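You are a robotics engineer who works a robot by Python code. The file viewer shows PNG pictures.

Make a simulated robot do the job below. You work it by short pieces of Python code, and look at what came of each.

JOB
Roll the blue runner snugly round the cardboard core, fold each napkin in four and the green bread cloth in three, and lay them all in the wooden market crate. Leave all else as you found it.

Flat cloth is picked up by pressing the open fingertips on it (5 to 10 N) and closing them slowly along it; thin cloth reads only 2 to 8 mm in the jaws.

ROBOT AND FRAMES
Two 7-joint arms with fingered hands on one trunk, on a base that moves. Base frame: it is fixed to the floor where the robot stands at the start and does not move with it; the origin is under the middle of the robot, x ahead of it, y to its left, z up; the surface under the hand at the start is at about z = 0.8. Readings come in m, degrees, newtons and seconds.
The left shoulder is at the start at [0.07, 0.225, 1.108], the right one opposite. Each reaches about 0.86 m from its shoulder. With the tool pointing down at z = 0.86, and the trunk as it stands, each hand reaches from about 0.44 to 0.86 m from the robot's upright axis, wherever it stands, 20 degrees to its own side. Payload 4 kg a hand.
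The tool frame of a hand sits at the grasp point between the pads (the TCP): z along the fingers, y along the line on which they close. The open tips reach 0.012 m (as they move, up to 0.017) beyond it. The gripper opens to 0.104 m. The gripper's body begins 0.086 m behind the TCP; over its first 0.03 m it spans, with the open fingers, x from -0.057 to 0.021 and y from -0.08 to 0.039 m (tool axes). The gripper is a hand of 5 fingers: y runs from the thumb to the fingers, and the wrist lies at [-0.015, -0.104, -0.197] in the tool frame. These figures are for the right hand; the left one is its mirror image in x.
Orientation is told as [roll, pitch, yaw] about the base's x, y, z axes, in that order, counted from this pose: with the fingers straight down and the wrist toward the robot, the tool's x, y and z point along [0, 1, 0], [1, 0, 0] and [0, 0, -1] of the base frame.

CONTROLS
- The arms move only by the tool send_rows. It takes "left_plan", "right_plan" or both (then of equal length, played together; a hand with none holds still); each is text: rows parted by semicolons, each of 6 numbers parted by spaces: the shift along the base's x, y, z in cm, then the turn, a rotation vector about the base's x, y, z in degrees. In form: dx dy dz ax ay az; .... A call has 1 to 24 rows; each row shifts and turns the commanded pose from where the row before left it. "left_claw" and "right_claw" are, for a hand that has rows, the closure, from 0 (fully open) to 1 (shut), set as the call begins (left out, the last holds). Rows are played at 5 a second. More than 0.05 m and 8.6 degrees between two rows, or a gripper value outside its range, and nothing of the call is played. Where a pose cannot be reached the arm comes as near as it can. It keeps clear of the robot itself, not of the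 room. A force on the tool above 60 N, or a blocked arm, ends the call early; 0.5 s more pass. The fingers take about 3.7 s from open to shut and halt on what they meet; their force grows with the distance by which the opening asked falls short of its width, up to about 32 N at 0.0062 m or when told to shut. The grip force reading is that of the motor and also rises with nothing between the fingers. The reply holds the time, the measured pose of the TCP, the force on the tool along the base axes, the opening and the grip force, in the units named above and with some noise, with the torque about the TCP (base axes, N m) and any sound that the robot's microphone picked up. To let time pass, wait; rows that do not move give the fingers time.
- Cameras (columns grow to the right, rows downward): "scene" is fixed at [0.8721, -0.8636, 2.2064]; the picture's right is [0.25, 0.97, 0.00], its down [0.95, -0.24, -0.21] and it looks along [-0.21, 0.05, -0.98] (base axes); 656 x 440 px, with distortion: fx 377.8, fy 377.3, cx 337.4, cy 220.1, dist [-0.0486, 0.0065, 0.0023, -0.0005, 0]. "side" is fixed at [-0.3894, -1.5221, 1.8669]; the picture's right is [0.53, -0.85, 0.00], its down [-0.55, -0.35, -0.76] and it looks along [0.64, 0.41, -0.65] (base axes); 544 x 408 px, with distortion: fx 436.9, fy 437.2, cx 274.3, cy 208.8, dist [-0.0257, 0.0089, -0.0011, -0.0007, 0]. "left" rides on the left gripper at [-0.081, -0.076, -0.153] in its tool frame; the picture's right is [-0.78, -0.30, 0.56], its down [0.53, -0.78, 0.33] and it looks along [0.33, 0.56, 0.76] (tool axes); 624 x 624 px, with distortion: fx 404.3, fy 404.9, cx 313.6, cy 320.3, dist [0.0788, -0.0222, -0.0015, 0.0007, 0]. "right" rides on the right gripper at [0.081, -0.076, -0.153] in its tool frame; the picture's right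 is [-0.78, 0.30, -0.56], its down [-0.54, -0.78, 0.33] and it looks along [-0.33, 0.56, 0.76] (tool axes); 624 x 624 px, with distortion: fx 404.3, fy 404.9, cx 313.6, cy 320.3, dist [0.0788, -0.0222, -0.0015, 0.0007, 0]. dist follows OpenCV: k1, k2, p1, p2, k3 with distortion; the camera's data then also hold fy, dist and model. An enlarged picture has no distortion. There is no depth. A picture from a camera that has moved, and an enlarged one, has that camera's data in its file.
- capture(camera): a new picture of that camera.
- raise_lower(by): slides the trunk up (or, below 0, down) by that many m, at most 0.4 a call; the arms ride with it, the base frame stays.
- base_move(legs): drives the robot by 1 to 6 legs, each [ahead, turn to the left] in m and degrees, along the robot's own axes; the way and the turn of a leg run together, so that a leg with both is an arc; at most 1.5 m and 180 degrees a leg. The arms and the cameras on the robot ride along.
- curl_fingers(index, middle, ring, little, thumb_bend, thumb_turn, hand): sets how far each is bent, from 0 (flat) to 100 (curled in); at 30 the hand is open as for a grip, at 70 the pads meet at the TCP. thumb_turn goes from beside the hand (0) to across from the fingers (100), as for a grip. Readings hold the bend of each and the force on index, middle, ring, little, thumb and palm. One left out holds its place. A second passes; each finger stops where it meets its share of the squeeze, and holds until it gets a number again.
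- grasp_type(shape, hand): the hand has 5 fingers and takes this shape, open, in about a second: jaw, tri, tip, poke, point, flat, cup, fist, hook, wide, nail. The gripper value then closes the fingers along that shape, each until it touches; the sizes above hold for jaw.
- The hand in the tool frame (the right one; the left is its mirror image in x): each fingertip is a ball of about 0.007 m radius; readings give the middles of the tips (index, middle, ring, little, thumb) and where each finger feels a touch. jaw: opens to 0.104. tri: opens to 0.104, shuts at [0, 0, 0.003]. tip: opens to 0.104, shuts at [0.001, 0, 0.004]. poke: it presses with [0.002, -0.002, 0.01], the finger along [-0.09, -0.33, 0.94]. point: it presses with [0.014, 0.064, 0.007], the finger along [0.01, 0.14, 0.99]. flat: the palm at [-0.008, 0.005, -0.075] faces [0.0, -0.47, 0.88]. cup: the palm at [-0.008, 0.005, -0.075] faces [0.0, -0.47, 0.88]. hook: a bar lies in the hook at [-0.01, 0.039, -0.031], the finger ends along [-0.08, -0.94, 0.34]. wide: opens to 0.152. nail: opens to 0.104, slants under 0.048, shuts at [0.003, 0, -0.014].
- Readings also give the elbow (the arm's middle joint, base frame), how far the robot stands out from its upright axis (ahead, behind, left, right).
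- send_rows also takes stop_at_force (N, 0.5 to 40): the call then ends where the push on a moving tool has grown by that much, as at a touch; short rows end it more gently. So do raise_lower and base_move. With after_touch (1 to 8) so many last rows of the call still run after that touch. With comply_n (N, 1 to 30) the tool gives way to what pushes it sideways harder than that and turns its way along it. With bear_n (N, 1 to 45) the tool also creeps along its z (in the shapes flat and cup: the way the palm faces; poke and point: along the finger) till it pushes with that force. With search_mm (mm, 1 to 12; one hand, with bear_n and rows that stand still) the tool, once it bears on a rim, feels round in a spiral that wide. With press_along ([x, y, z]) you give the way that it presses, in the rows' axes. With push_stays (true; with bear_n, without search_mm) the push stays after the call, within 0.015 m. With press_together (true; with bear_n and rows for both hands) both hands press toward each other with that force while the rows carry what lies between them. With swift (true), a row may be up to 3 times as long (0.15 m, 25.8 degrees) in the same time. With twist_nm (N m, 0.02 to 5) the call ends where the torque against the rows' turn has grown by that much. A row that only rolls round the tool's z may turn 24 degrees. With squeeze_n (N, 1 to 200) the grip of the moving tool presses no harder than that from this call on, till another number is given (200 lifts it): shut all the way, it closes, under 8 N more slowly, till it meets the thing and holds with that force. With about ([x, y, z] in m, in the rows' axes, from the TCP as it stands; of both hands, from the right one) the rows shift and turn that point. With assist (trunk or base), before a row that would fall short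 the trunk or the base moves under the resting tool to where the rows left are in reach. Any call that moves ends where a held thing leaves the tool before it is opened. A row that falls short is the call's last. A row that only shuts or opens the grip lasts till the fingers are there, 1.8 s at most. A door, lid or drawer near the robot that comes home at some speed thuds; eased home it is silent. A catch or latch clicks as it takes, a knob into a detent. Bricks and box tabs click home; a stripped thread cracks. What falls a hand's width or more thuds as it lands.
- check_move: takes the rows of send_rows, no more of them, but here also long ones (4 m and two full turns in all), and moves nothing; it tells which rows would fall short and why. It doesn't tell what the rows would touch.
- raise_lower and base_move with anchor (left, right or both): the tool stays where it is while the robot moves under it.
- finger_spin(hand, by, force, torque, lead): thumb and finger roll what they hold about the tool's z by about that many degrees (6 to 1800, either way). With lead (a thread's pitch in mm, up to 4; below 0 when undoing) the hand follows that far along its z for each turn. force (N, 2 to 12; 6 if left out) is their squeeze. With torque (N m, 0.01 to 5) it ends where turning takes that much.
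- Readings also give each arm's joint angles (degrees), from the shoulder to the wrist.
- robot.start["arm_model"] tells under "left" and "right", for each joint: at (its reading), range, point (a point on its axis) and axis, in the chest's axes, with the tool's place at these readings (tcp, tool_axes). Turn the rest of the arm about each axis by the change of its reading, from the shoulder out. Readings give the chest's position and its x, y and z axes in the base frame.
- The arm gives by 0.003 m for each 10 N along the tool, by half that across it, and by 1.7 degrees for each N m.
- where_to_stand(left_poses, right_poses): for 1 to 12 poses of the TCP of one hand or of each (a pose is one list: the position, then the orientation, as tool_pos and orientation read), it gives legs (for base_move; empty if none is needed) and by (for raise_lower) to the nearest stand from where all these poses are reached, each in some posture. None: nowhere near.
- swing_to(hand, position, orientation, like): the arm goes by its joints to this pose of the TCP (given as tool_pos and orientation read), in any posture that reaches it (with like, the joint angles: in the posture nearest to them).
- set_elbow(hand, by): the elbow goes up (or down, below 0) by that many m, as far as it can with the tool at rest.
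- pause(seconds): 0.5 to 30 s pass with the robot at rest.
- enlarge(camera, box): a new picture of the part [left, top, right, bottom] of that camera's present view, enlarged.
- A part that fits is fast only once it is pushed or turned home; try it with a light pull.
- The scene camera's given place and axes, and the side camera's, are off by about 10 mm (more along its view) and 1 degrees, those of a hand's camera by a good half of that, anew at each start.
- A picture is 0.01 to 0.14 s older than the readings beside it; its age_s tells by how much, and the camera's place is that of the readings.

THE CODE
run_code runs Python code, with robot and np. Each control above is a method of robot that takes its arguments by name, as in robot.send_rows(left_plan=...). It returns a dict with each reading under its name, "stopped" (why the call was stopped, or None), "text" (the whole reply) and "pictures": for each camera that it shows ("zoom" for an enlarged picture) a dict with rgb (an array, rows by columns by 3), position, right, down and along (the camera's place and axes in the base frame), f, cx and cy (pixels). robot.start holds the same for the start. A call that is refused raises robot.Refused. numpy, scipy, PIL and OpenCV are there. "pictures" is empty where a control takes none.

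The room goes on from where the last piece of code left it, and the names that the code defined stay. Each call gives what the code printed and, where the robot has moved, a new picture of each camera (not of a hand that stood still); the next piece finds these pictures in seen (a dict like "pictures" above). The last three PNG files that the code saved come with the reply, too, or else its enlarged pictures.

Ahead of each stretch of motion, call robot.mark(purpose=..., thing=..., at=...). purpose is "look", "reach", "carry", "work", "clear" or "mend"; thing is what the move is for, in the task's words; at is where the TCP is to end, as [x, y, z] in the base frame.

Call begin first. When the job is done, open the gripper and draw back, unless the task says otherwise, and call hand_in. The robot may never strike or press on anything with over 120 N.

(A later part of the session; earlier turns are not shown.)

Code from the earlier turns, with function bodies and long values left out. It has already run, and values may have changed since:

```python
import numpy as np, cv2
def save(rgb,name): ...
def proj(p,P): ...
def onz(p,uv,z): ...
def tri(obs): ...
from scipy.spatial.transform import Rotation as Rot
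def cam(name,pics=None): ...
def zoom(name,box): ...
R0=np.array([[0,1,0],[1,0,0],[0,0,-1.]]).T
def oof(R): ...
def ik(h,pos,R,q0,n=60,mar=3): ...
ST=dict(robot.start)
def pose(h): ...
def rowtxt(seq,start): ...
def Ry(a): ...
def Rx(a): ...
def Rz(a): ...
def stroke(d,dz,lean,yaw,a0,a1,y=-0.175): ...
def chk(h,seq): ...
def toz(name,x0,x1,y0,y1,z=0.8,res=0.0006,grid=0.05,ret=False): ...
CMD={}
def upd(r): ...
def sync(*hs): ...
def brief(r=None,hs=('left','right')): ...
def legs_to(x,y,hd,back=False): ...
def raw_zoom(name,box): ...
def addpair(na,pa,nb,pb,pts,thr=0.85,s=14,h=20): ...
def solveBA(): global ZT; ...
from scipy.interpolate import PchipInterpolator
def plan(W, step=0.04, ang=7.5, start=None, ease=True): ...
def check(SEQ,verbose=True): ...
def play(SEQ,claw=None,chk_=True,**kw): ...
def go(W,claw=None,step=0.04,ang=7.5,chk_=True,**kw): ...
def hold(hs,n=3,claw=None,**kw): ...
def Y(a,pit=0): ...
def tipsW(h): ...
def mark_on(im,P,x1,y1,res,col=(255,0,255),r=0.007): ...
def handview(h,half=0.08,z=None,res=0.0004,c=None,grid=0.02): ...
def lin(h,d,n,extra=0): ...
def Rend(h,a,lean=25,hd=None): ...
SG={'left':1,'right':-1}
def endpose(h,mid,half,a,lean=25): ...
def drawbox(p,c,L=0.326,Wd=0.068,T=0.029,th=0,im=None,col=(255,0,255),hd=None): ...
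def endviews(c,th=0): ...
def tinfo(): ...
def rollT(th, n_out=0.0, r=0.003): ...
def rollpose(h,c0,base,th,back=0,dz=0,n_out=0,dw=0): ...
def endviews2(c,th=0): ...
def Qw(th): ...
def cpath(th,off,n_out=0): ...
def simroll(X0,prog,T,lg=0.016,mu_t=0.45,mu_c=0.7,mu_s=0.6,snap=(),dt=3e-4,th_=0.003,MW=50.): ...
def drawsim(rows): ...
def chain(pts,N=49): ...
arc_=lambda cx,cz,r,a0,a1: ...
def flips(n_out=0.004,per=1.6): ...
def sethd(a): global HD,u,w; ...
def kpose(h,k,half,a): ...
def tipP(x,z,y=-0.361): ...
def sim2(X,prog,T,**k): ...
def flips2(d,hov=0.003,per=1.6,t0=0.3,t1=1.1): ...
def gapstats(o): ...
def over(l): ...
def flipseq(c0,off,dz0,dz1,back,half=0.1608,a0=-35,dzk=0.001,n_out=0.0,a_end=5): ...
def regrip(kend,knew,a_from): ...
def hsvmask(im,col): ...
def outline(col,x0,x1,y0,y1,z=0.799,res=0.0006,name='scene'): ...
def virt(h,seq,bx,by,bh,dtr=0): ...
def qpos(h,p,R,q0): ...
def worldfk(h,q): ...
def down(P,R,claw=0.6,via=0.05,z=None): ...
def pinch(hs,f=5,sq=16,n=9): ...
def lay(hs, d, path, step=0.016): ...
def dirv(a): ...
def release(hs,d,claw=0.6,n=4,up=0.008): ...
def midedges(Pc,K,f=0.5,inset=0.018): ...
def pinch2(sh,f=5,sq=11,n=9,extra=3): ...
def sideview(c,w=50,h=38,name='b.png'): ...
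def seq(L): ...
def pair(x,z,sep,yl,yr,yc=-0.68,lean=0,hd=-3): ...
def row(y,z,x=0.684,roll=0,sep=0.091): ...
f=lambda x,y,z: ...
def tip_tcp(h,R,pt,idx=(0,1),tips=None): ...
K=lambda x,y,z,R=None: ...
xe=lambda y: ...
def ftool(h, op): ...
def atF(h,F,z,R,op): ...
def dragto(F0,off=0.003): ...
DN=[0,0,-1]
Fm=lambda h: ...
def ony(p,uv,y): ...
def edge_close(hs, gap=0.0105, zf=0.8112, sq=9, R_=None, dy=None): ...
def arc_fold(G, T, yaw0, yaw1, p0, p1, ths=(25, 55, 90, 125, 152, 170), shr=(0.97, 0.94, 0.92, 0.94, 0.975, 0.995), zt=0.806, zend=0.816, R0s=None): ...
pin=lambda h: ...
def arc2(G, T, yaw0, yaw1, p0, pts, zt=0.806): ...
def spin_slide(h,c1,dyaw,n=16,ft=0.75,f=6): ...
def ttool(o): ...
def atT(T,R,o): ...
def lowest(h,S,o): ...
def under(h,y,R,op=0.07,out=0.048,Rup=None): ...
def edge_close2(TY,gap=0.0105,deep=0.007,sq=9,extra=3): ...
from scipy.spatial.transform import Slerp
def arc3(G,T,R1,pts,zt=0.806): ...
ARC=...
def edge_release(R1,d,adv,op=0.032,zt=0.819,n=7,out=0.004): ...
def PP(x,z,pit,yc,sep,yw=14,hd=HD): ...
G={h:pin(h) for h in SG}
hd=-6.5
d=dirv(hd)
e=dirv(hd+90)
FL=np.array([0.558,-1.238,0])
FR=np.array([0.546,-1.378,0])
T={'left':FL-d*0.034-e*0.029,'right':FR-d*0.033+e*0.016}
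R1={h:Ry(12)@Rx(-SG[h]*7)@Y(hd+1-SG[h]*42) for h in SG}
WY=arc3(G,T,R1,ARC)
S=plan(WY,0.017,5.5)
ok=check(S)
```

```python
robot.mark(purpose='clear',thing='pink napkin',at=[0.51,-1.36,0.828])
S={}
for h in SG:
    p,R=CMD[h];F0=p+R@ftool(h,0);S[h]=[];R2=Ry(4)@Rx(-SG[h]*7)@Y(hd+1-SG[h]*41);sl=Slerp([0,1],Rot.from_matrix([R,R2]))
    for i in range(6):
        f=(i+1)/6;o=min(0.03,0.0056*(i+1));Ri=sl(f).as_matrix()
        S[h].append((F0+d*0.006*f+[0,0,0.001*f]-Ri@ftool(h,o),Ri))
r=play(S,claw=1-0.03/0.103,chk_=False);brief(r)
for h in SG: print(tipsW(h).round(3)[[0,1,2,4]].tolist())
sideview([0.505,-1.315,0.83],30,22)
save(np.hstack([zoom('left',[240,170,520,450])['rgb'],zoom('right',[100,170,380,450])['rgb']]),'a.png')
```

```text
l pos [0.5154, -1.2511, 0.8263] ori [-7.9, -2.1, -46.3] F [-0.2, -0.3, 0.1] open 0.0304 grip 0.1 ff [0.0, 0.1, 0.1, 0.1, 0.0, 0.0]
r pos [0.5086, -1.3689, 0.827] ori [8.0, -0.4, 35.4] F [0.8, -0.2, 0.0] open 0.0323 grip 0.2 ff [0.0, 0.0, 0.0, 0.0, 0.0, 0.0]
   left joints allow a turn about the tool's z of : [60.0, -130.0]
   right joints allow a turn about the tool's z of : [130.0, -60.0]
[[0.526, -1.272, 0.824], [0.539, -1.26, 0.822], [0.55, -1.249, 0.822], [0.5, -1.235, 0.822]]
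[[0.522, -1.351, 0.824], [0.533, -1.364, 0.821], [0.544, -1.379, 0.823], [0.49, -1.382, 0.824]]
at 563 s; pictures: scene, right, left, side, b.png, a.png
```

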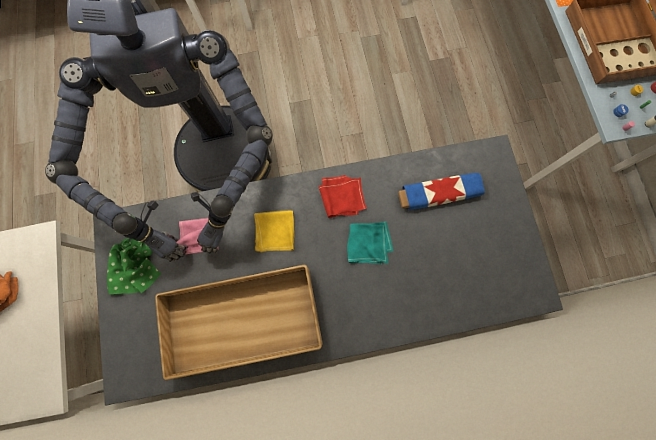

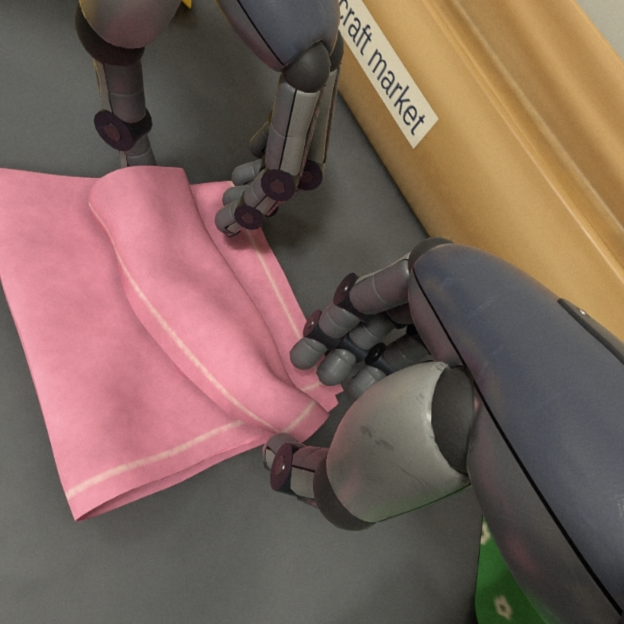

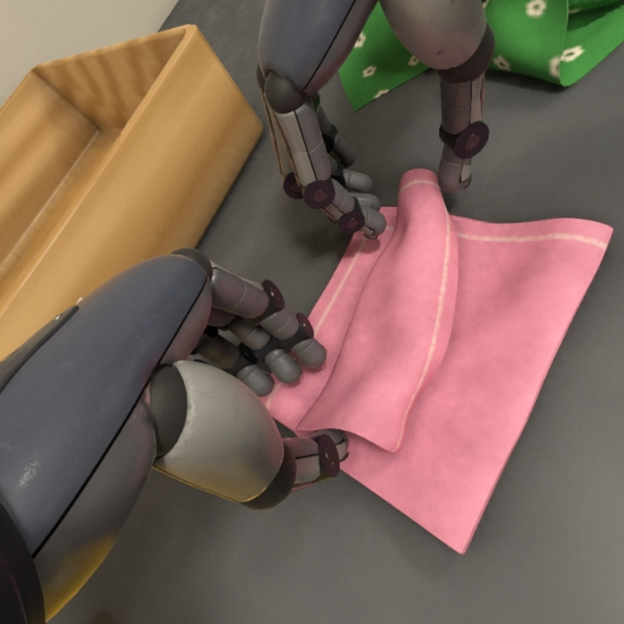

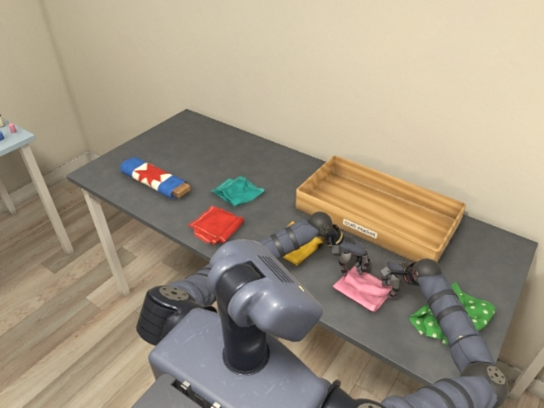

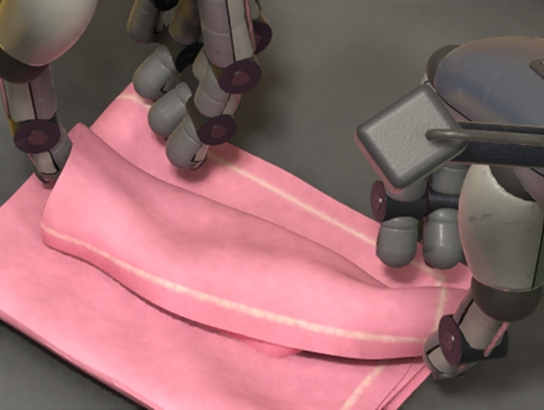

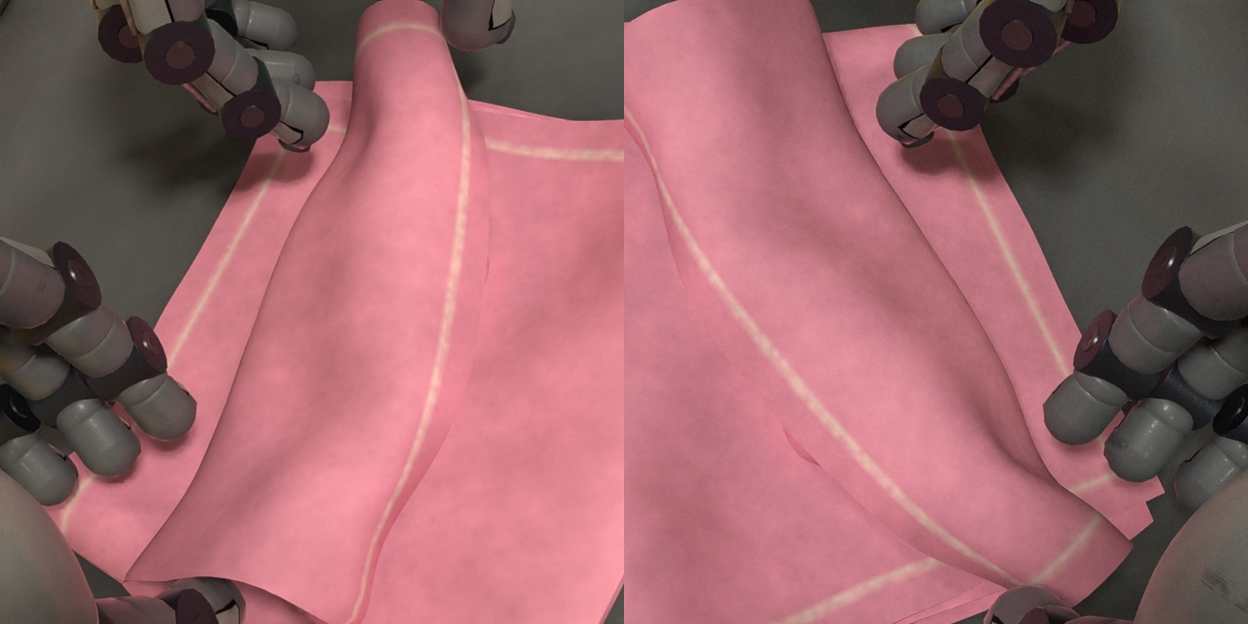

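```python
pl=cam('left');pr=cam('right');ps=cam('side')
uvc=proj(ps,[[0.505,-1.315,0.83]])[0];qs=zoom('side',[uvc[0]-30,uvc[1]-22,uvc[0]+30,uvc[1]+22])
for n,o in (('flap L corner',[(pl,[397,452]),(pr,[88,203]),(qs,[42,238])]),('flap R hem',[(pl,[438,184]),(pr,[283,431]),(qs,[440,338])]),('loop L',[(pl,[297,430]),(pr,[184,169]),(qs,[80,124])]),('near L',[(pl,[463,553]),(pr,[0,168])]),('near R',[(pl,[612,229]),(pr,[77,518])])):
    P,er=tri(o);print(n,P.round(4),np.round(er,4))
# free edge in the middle: search along the left ray for the point that falls on the edge in the right picture
for uv in ([457,250],[452,310],[432,372]):
    print(uv,[(z,np.round(proj(pr,np.reshape(onz(pl,uv,z),(1,3)))[0]).tolist(),np.ravel(onz(pl,uv,z))[:2].round(3).tolist()) for z in (0.808,0.816,0.824)])
save(zoom('right',[60,140,360,480])['rgb'],'a.png')
save(toz('scene',0.38,0.62,-1.44,-1.18,z=0.815,res=0.0004,grid=0.02),'b.png')
```

```text
flap L corner [ 0.4722 -1.2442  0.8079] [0.001  0.0026 0.0029]
flap R hem [ 0.4938 -1.3785  0.8192] [0.0019 0.0028 0.0028]
loop L [ 0.5216 -1.236   0.8131] [0.0004 0.0022 0.002 ]
near L [ 0.4436 -1.2208  0.8104] [0.0053 0.0053]
near R [ 0.4188 -1.3621  0.8111] [0.0008 0.0008]
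[457, 250] [(0.808, [211.0, 402.0], [0.478, -1.349]), (0.816, [203.0, 390.0], [0.475, -1.344]), (0.824, [195.0, 377.0], [0.472, -1.339])]
[452, 310] [(0.808, [158.0, 344.0], [0.47, -1.316]), (0.816, [151.0, 332.0], [0.467, -1.312]), (0.824, [143.0, 319.0], [0.465, -1.308])]
[432, 372] [(0.808, [123.0, 283.0], [0.47, -1.284]), (0.816, [115.0, 271.0], [0.467, -1.281]), (0.824, [107.0, 259.0], [0.464, -1.279])]
at 563 s; pictures: a.png, b.png
```

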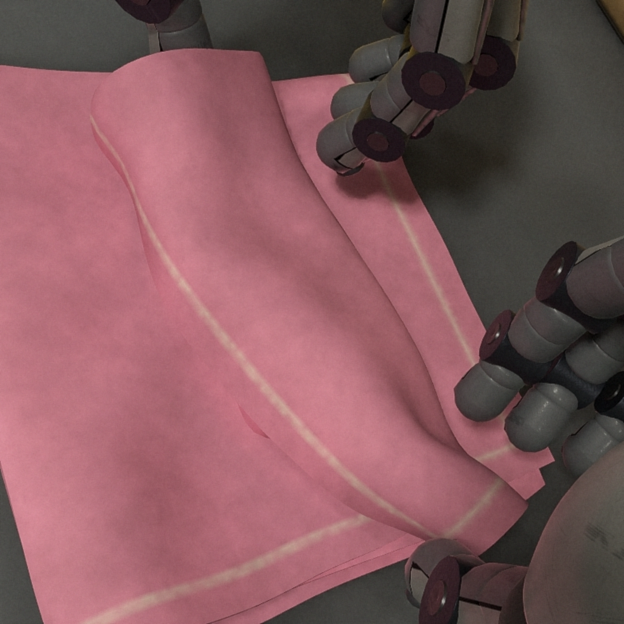

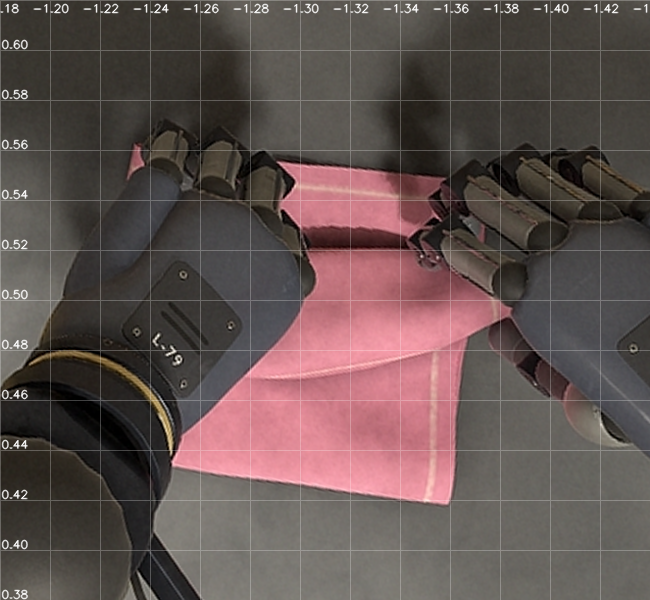

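```python
sync();op=0.03
Rr=Y(38,8);Rl=Y(-68,-42)
pr_=atF('right',(0.443,-1.338),0.816,Rr,op)
robot.mark(purpose='mend',thing='pink napkin',at=pr_[0].tolist())
p,R=CMD['right'];pl_,Rl0=CMD['left']
W={'right':[(p+[0.002,-0.006,0.028],R),atF('right',(0.455,-1.345),0.85,Rr,op),pr_],
   'left':[atT((0.498,-1.229,0.822),Y(-52,-14),op),atT((0.497,-1.226,0.819),Y(-64,-36),op),atT((0.497,-1.228,0.8175),Rl,op)]}
r=go(W,step=0.025,ang=7)
hold(['right'],3,bear_n=4,press_along=DN);sync('right');brief()
W={'left':[atT((0.498,-1.262,0.8165),Rl,op),atT((0.505,-1.282,0.8165),Rl,op),atT((0.53,-1.291,0.8165),Y(-64,-42),op),atT((0.557,-1.296,0.817),Y(-60,-42),op)]}
robot.mark(purpose='mend',thing='pink napkin',at=W['left'][-1][0].tolist())
r=go(W,step=0.014);brief(r)
sideview([0.505,-1.315,0.83],40,30)
save(cam('right')['rgb'],'a.png')
```

```text
l pos [0.5026, -1.242, 0.8358] ori [-0.1, -42.1, -67.8] F [0.3, -0.6, 0.2] open 0.03 grip 0.1 ff [0.0, 0.0, 0.0, 0.0, 0.0, 0.1]
r pos [0.4245, -1.3491, 0.8181] ori [0.0, 7.7, 37.9] F [0.9, -0.4, -0.5] open 0.0323 grip 0.0 ff [0.0, 0.1, 0.0, 0.0, 0.0, 0.0]
l pos [0.5645, -1.3085, 0.8352] ori [0.2, -41.9, -60.0] F [1.0, -0.4, 0.5] open 0.0304 grip 0.0 ff [0.1, 0.0, 0.0, 0.1, 0.0, 0.1]
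r pos [0.4244, -1.3491, 0.8182] ori [0.0, 7.7, 37.9] F [0.9, -0.2, -0.4] open 0.0323 grip 0.1 ff [0.1, 0.1, 0.0, 0.0, 0.1, 0.0]
   left joints allow a turn about the tool's z of : [50.0, -10.0]
at 568 s; pictures: scene, right, left, side, b.png, a.png
```

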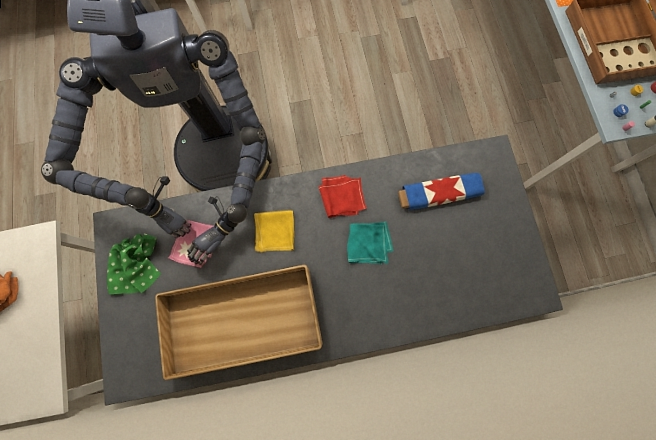

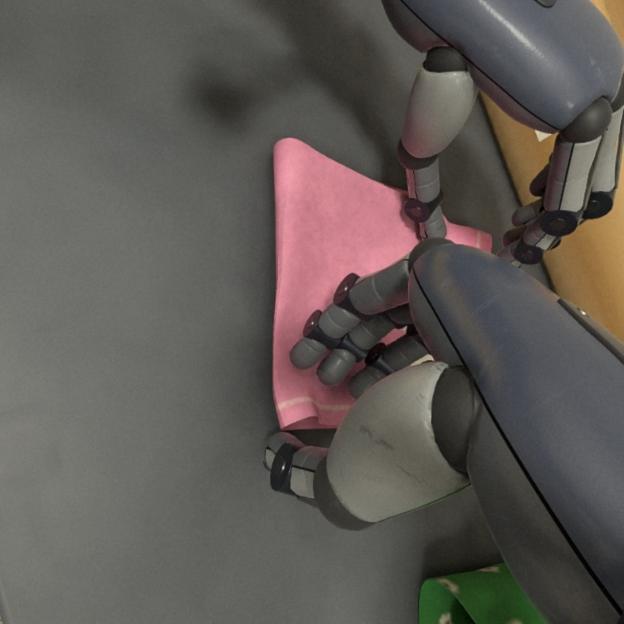

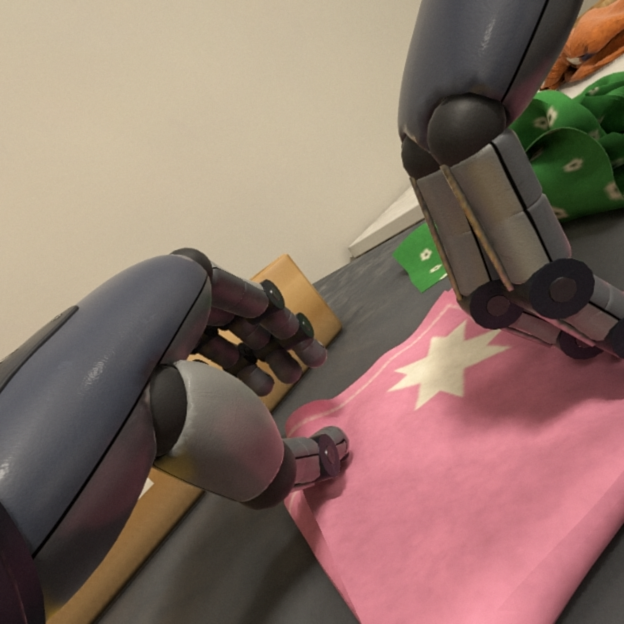

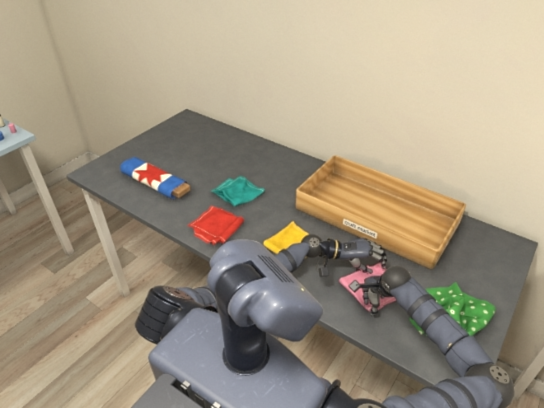

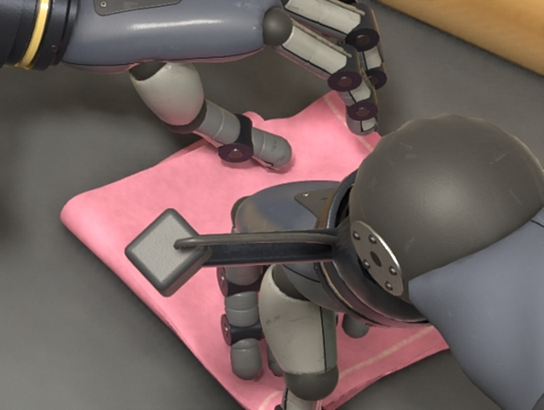

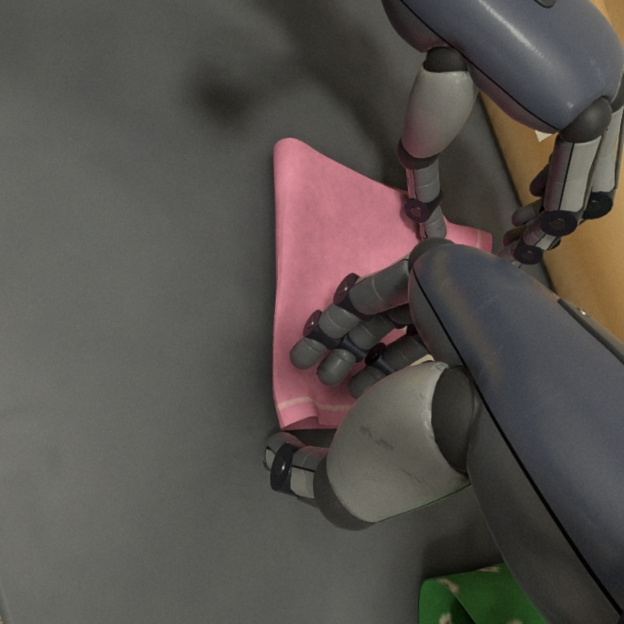

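```python
sync()
robot.mark(purpose='clear',thing='pink napkin',at=[0.38,-1.47,0.93])
pL,RL=CMD['left'];pR,RR=CMD['right']
W={'left':[(pL+[0,0.004,0.03],RL),((0.48,-1.16,0.915),Y(-35,-35)),((0.43,-1.06,0.93),Y(-20,-30))],
   'right':[(pR+[0,0,0.03],RR),((0.395,-1.43,0.905),Y(25,-10)),((0.385,-1.48,0.93),Y(15,-25))]}
r=go(W,step=0.035);brief(r)
sideview([0.505,-1.315,0.81],45,34)
save(toz('scene',0.36,0.68,-1.48,-1.16,z=0.805,res=0.0005,grid=0.02),'a.png')
```

```text
l pos [0.4293, -1.0601, 0.9309] ori [-0.3, -30.4, -20.1] F [0.9, -1.9, 1.3] open 0.0304 grip 0.1 ff [0.0, 0.0, 0.0, 0.0, 0.0, 0.0]
r pos [0.3844, -1.4809, 0.9301] ori [0.1, -24.6, 15.1] F [0.1, -1.6, 0.1] open 0.0323 grip 0.0 ff [0.0, 0.0, 0.0, 0.0, 0.0, 0.1]
   left joints allow a turn about the tool's z of : [220.0, -100.0]
   right joints allow a turn about the tool's z of : [110.0, -230.0]
at 571 s; pictures: scene, right, left, side, b.png, a.png
```

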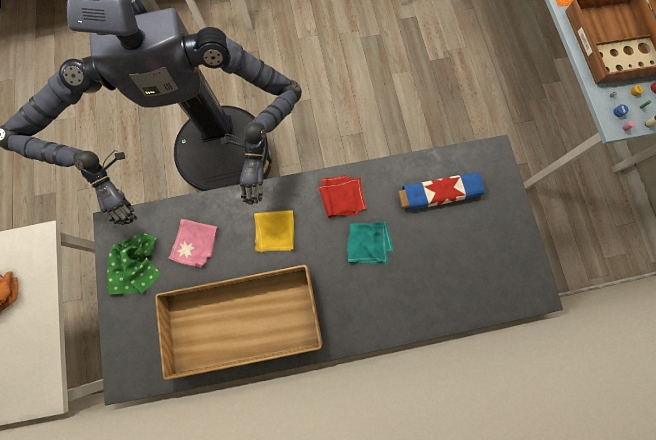

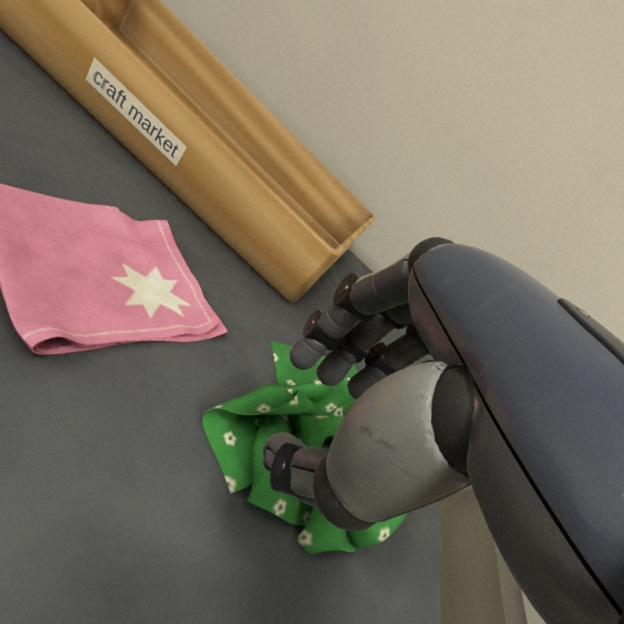

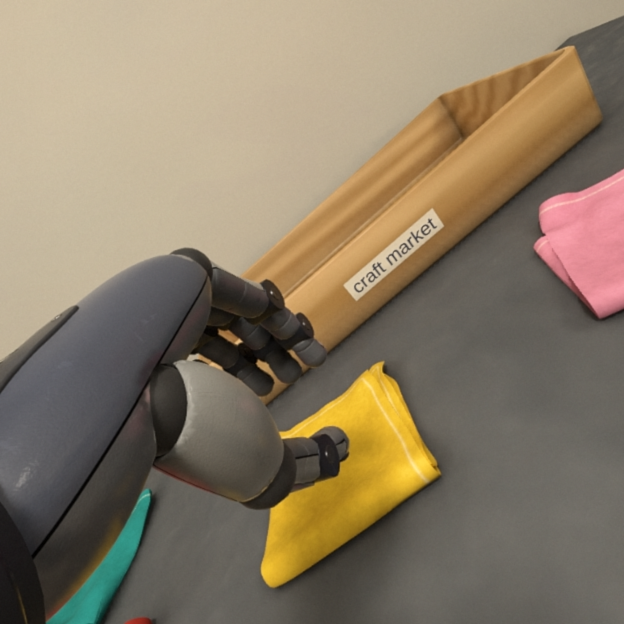

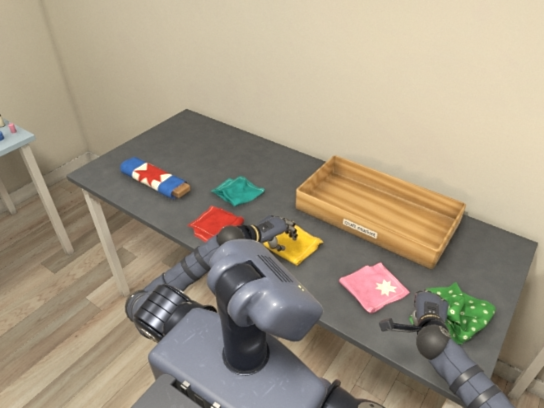

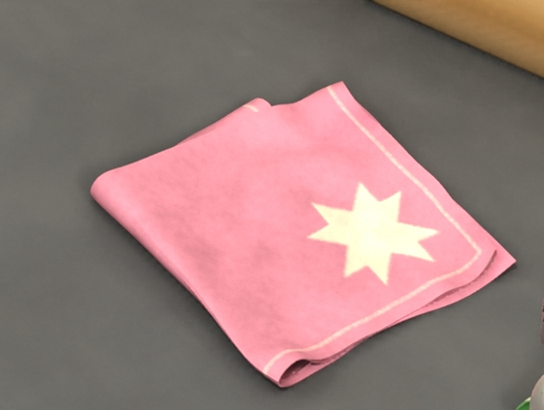

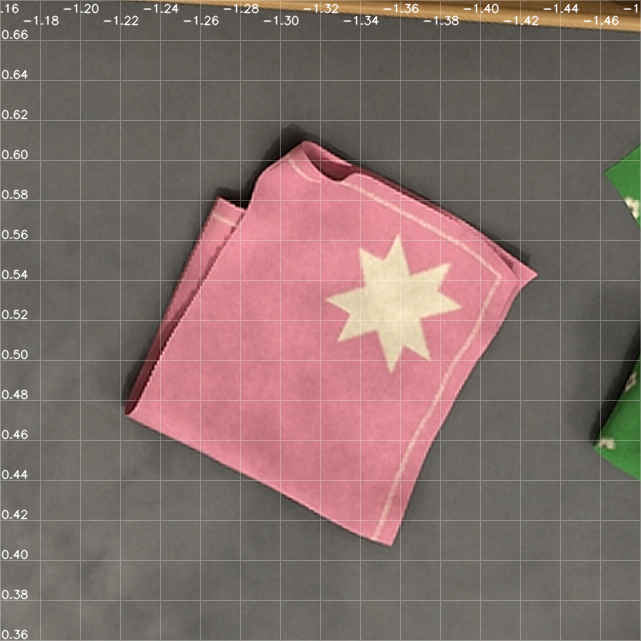

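```python
save(toz('scene',0.34,0.82,-0.86,-0.54,z=0.805,res=0.0005,grid=0.02),'a.png')
sideview([0.47,-0.73,0.81],36,27,'b.png')
sideview([0.68,-0.69,0.81],34,25,'c.png')
```

```text
at 571 s; pictures: a.png, b.png, c.png
```

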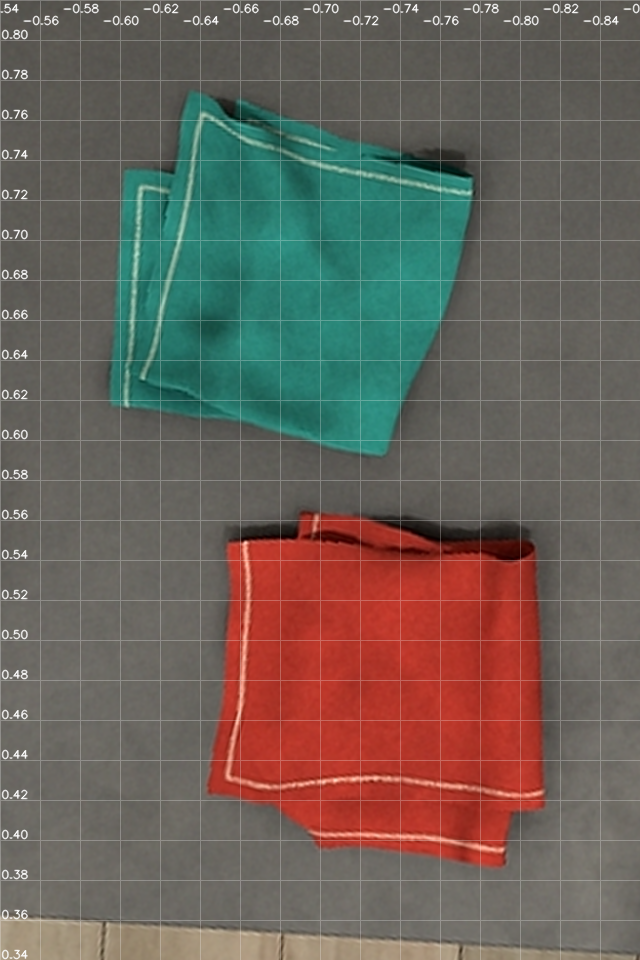

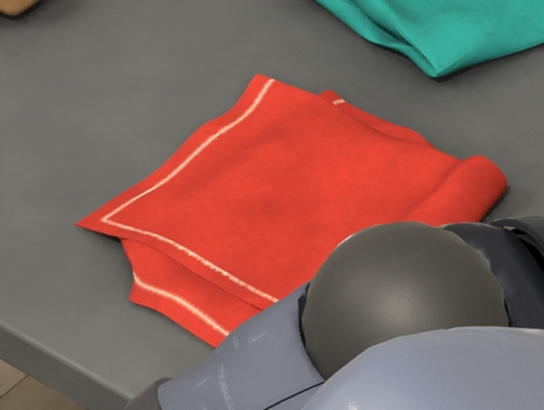

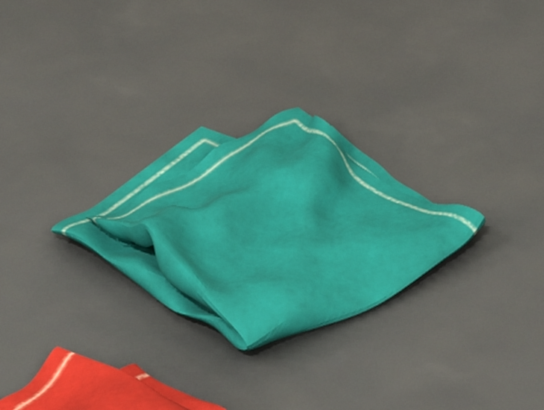

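```python
save(toz('scene',0.38,0.70,-1.72,-1.42,z=0.81,res=0.0004,grid=0.02),'a.png')
sideview([0.53,-1.56,0.81],52,39,'b.png')
save(zoom('right',[180,320,430,570])['rgb'],'c.png')
print(ST['robot x, y, heading'],ST['chest position'],[k for k in ST])
```

```text
[-0.1351, -1.2729, -1.6] [-0.1306, -1.2715, 1.1193] ['stopped', 'text', 'time', 'left_tool_pos', 'left_orientation', 'left_ft_force', 'left_moment', 'left_opening', 'left_grip_force', 'left_shape', 'left_bend', 'left_finger forces', 'left_fingertips', 'left_joint angles', 'left_elbow', 'right_tool_pos', 'right_orientation', 'right_ft_force', 'right_moment', 'right_opening', 'right_grip_force', 'right_shape', 'right_bend', 'right_finger forces', 'right_fingertips', 'right_joint angles', 'right_elbow', 'trunk travel left (down, up)', 'robot x, y, heading', 'stands out', 'chest position', 'chest axes', 'pictures', 'arm_model', "left joints allow a turn about the tool's z of", 'left_mean force', 'left_touch', 'right_mean force', "right joints allow a turn about the tool's z of", 'stopped in row 10 (left hand)', 'right_touch', 'right_still pressing with']
at 571 s; pictures: a.png, b.png, c.png
```

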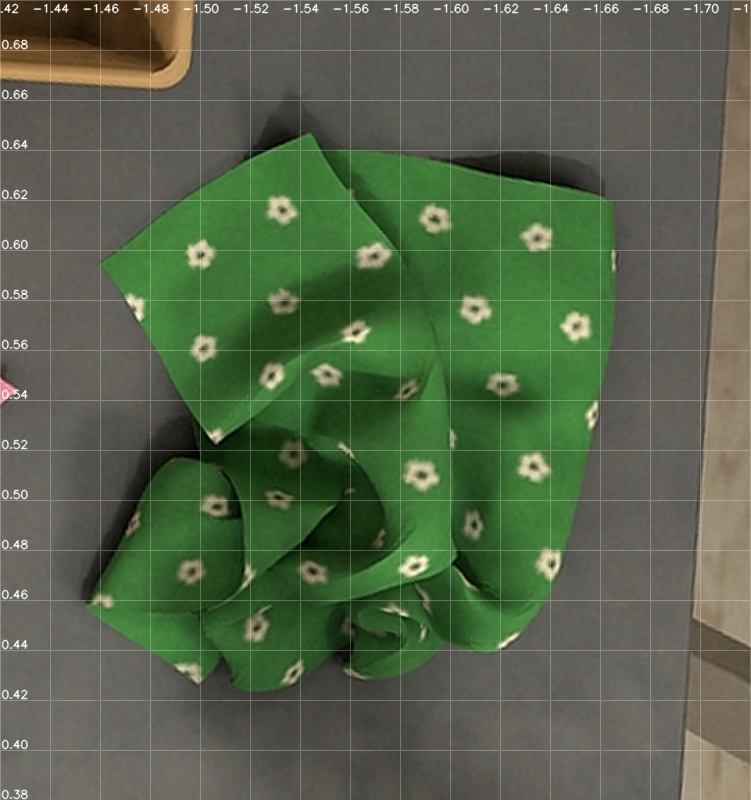

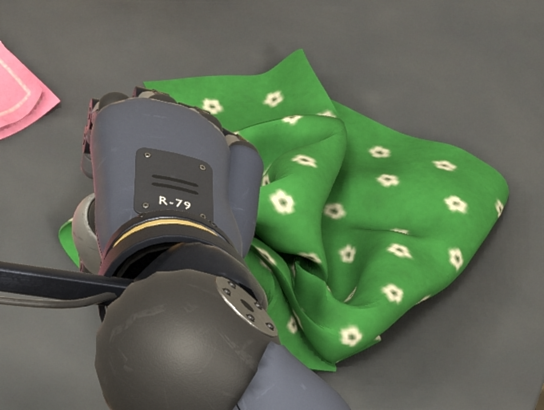

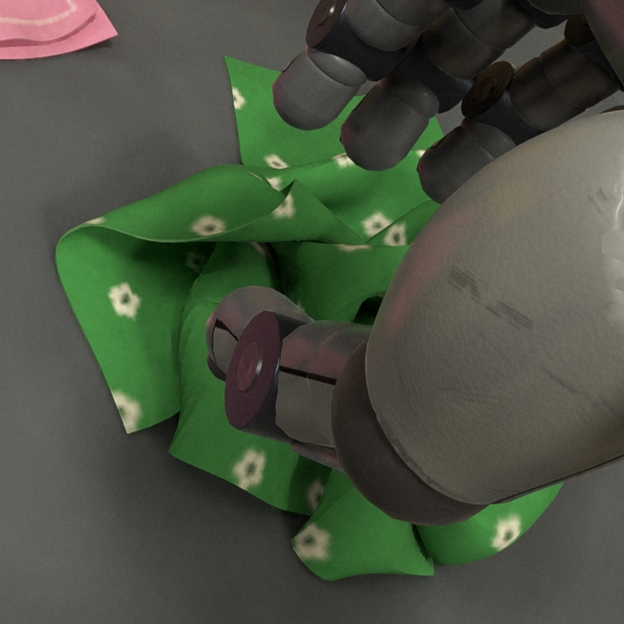

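```python
legs=legs_to(-0.085,-0.70,-2.5);print(legs)
robot.mark(purpose='mend',thing='red napkin',at=[0.48,-0.735,0.93])
r=upd(robot.base_move(legs=legs));sync();brief(r);print(ST['robot x, y, heading'])
save(toz('scene',0.30,0.92,-0.96,-0.46,z=0.805,res=0.0007,grid=0.05),'a.png')
```

```text
[[0, 86.60220885823281], [0.5750864456757784, 0], [0, -87.50220885823283]]
l pos [0.4892, -0.4773, 0.9303] ori [-0.2, -30.4, -20.1] F [0.5, -1.7, 1.2] open 0.0304 grip 0.0 ff [0.0, 0.1, 0.0, 0.1, 0.0, 0.1]
r pos [0.4401, -0.8973, 0.93] ori [0.0, -24.8, 14.6] F [-0.8, -0.7, 0.3] open 0.0323 grip 0.1 ff [0.0, 0.0, 0.0, 0.1, 0.1, 0.0]
[-0.073, -0.6821, -2.3]
at 581 s; pictures: scene, right, left, side, a.png
```

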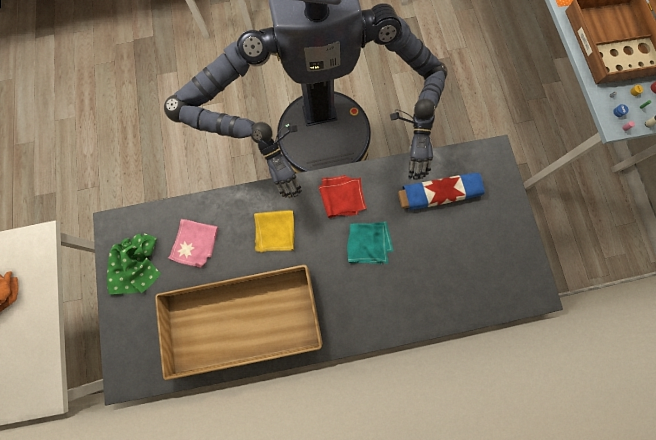

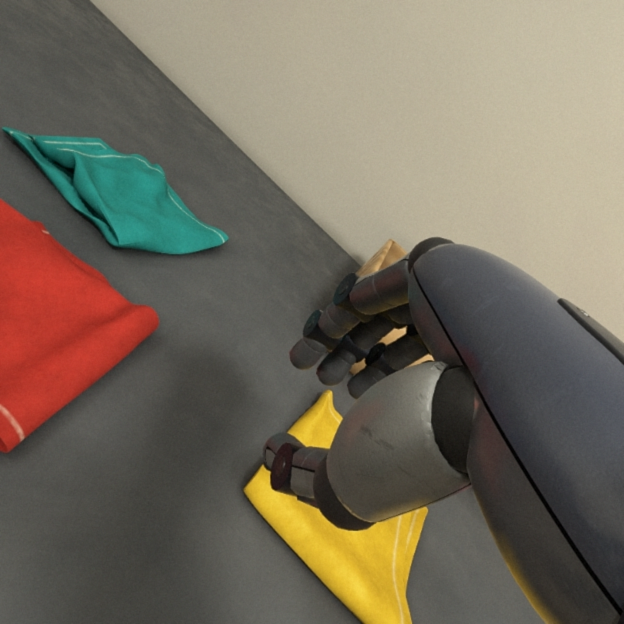

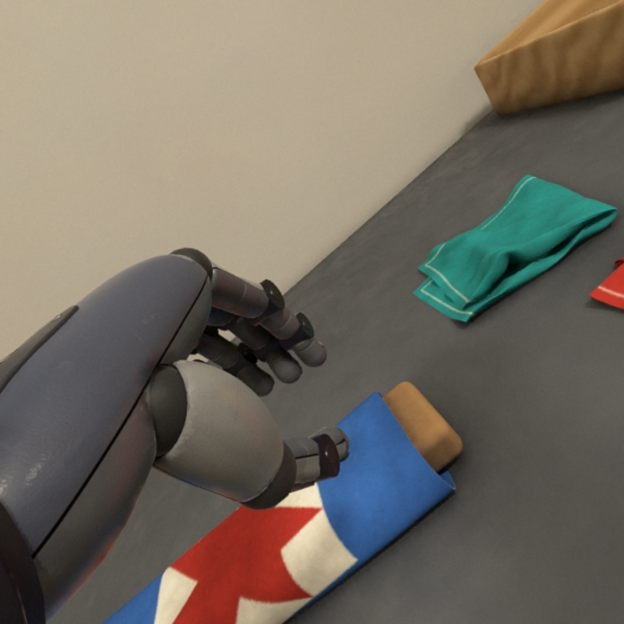

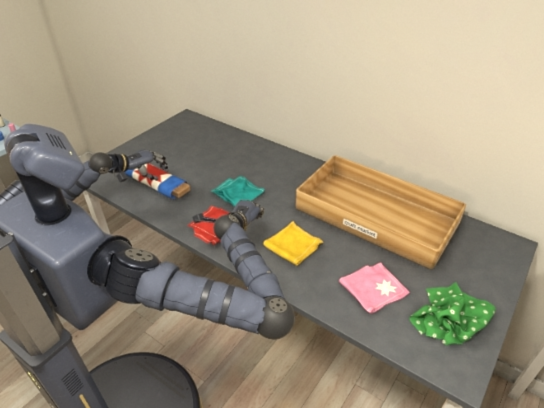

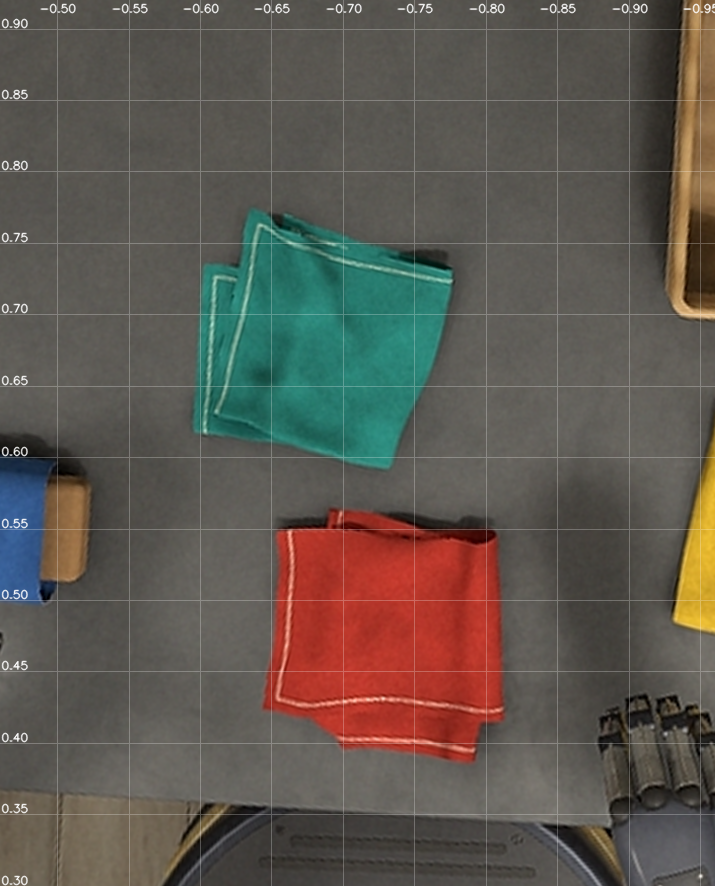

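```python
cT=np.array([0.675,-0.687]);cR=np.array([0.48,-0.738])
W={'left':[((0.58,-0.57,0.915),Y(-55,-14)),((cT[0],cT[1]+0.005,0.86),Y(-98,-0.5)),((cT[0],cT[1],0.822),Y(-98,-0.5))],
   'right':[((0.465,-0.82,0.895),Y(25,-12)),((cR[0],cR[1]-0.003,0.85),Y(32,-0.5)),((cR[0],cR[1],0.822),Y(32,-0.5))]}
S0=plan(W,0.035,7);print(check(S0))
def slidepath(P,yaws,n,z):
    P=np.array(P,float);s=np.r_[0,np.cumsum(np.linalg.norm(np.diff(P,axis=0),axis=1))];s/=s[-1]
    t=np.linspace(0,1,n+1)[1:];u=t*t*(3-2*t)*0.6+t*0.4
    Q=PchipInterpolator(s,P)(u) if len(P)>2 else P[0]+(P[1]-P[0])*u[:,None]
    return [(np.r_[q,z],Y(yaws[0]+(yaws[1]-yaws[0])*a,-0.5)) for q,a in zip(Q,u)]
SL=slidepath([cT,(0.712,-0.63),(0.718,-0.54),(0.718,-0.445)],(-98,-10),16,0.813)
SR=slidepath([cR,(0.425,-0.665)],(32,70),16,0.813)
old=dict(CMD)
print(robot.check_move(left_plan=rowtxt([W['left'][-1]]+SL,CMD['left']),right_plan=rowtxt([W['right'][-1]]+SR,CMD['right']))['text'][:900])
```

```text
CHECK 15 rows: ['left hand would fall short: row 11, 12, 13, 14 (row 11: the arm is stretched; short by 0.005 m and 2.0 degrees; no clear posture reaches the last pose from here; it does with the base 0.2 m ahead and 0.0 to the left; with assist the robot looks for a place from which the rows are in reach)']
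False
left hand would fall short: row 1, 2, 3, 4, 5, 6, 7, 8, 9, 10, 11 (row 1: the arm is stretched; short by 0.053 m and 14.0 degrees; another posture of the arm reaches the last pose; with assist the robot looks for a place from which the rows are in reach)
left fingertips at the last pose, as now bent (base frame): [[0.738, -0.455, 0.81], [0.741, -0.438, 0.81], [0.744, -0.422, 0.812], [0.749, -0.408, 0.826], [0.695, -0.441, 0.81]]
right fingertips at the last pose, as now bent (base frame): [[0.427, -0.642, 0.809], [0.443, -0.647, 0.809], [0.459, -0.653, 0.813], [0.474, -0.656, 0.826], [0.417, -0.686, 0.81]]
at 581 s; pictures: scene, side
```

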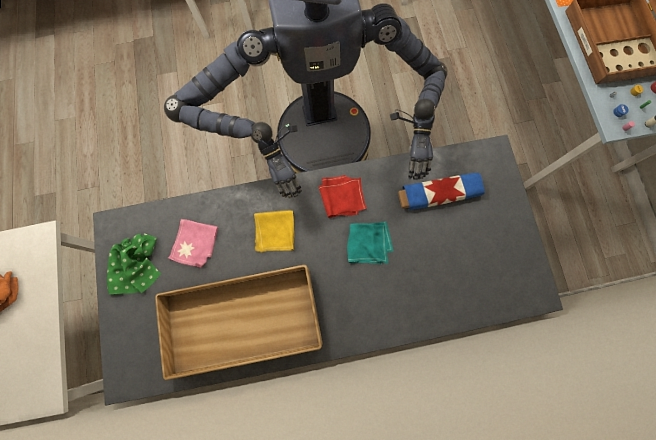

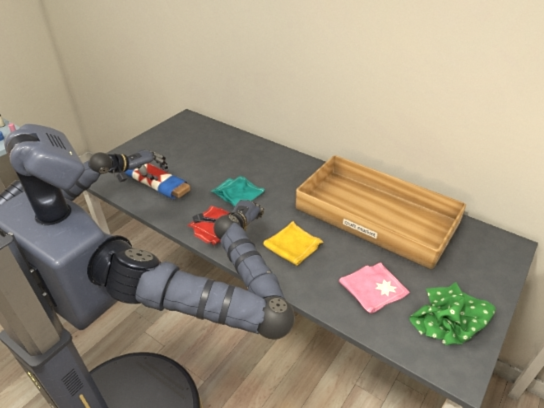

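```python
def slidepath(P,yaws,n,z,rolls=(0,0)):
    P=np.array(P,float);s=np.r_[0,np.cumsum(np.linalg.norm(np.diff(P,axis=0),axis=1))];s/=s[-1]
    t=np.linspace(0,1,n+1)[1:];u=t*t*(3-2*t)*0.6+t*0.4
    Q=PchipInterpolator(s,P)(u) if len(P)>2 else P[0]+(P[1]-P[0])*u[:,None]
    return [(np.r_[q,z],YR(yaws[0]+(yaws[1]-yaws[0])*a,rolls[0]+(rolls[1]-rolls[0])*a)) for q,a in zip(Q,u)]
YR=lambda yaw,roll,pit=-0.5:Rz(yaw)@Rx(roll)@Ry(pit)@R0
def why(SEQ):
    r=robot.check_move(**{h+'_plan':rowtxt(SEQ[h],CMD[h]) for h in SEQ})
    b=[l[:200] for l in r['text'].split('\n') if 'fall short' in l];return b or 'ok'
for y0,y1,r0,r1 in ((-80,8,20,0),(-70,10,22,0),(-60,10,20,0),(-45,10,15,0),(-30,10,15,0)):
    SL=slidepath([cT,(0.708,-0.62),(0.715,-0.53),(0.715,-0.445)],(y0,y1),16,0.813,(r0,r1))
    print(y0,y1,r0,why({'left':[((0.58,-0.57,0.915),Y(-45,-14)),((cT[0],cT[1],0.822),YR(y0,r0))]+SL}))
```

```text
-80 8 20 ok
-70 10 22 ok
-60 10 20 ok
-45 10 15 ok
-30 10 15 ok
at 581 s; pictures: scene, side
```

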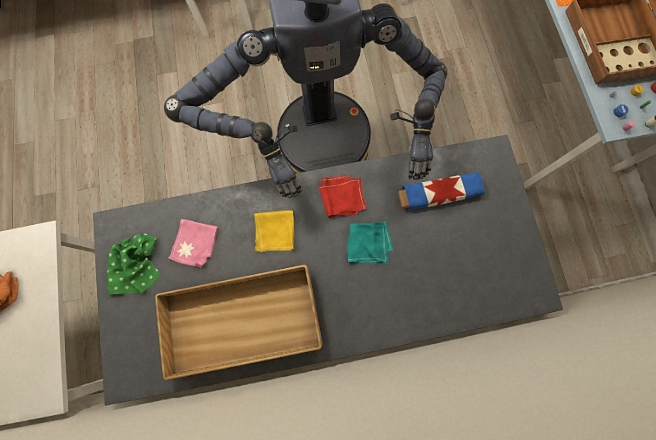

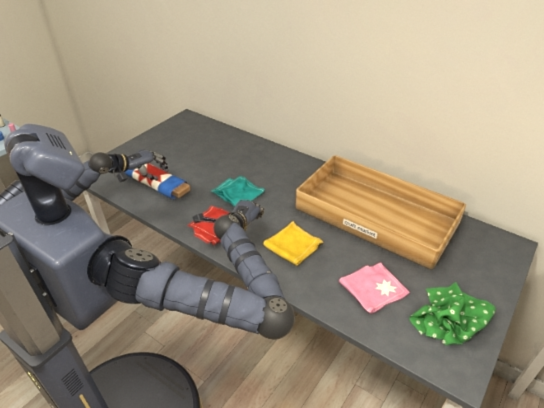

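```python
Rl=YR(-80,18)
W={'left':[((0.58,-0.57,0.915),YR(-48,8,-14)),((cT[0],cT[1]+0.005,0.86),Rl),((cT[0],cT[1],0.822),Rl)],
   'right':[((0.465,-0.82,0.895),Y(25,-12)),((cR[0],cR[1]-0.003,0.85),Y(32,-0.5)),((cR[0],cR[1],0.822),Y(32,-0.5))]}
robot.mark(purpose='mend',thing='red napkin',at=[cR[0],cR[1],0.815])
r=go(W,claw=0.12,step=0.035,ang=7)
hold(['left','right'],5,bear_n=5,press_along=DN);sync();brief()
SL=slidepath([cT,(0.708,-0.62),(0.716,-0.53),(0.716,-0.445)],(-80,10),16,CMD['left'][0][2],(18,0))
SR=slidepath([cR,(0.425,-0.665)],(32,70),16,CMD['right'][0][2])
robot.mark(purpose='mend',thing='red napkin',at=SR[-1][0].tolist())
r=play({'left':SL,'right':SR},bear_n=5,press_along=DN);sync();brief(r)
save(toz('scene',0.28,0.86,-0.90,-0.30,z=0.805,res=0.0008,grid=0.05),'a.png')
sideview([0.39,-0.67,0.80],40,30)
```

```text
l pos [0.675, -0.6867, 0.8156] ori [18.2, -0.5, -80.0] F [0.2, -0.7, 2.6] open 0.0931 grip 0.1 ff [0.0, 0.1, 0.0, 0.1, 0.1, 0.0]
r pos [0.4799, -0.7376, 0.8132] ori [0.0, -0.6, 32.1] F [0.6, -1.7, 2.2] open 0.0911 grip 0.0 ff [0.0, 0.0, 0.0, 0.0, 0.0, 0.0]
l pos [0.716, -0.4458, 0.8141] ori [-0.4, -0.8, 9.8] F [0.0, -1.1, 6.0] open 0.0901 grip 0.1 ff [0.0, 0.0, 0.0, 0.1, 0.1, 0.0]
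r pos [0.4244, -0.6653, 0.8126] ori [-0.1, -0.5, 69.9] F [0.0, -1.5, 5.0] open 0.0809 grip 0.9 ff [0.0, 0.1, 0.1, 0.0, 0.1, 0.1]
   left joints allow a turn about the tool's z of : [30.0, -40.0]
   right joints allow a turn about the tool's z of : [170.0, -160.0]
at 589 s; pictures: scene, right, left, side, a.png, b.png
```

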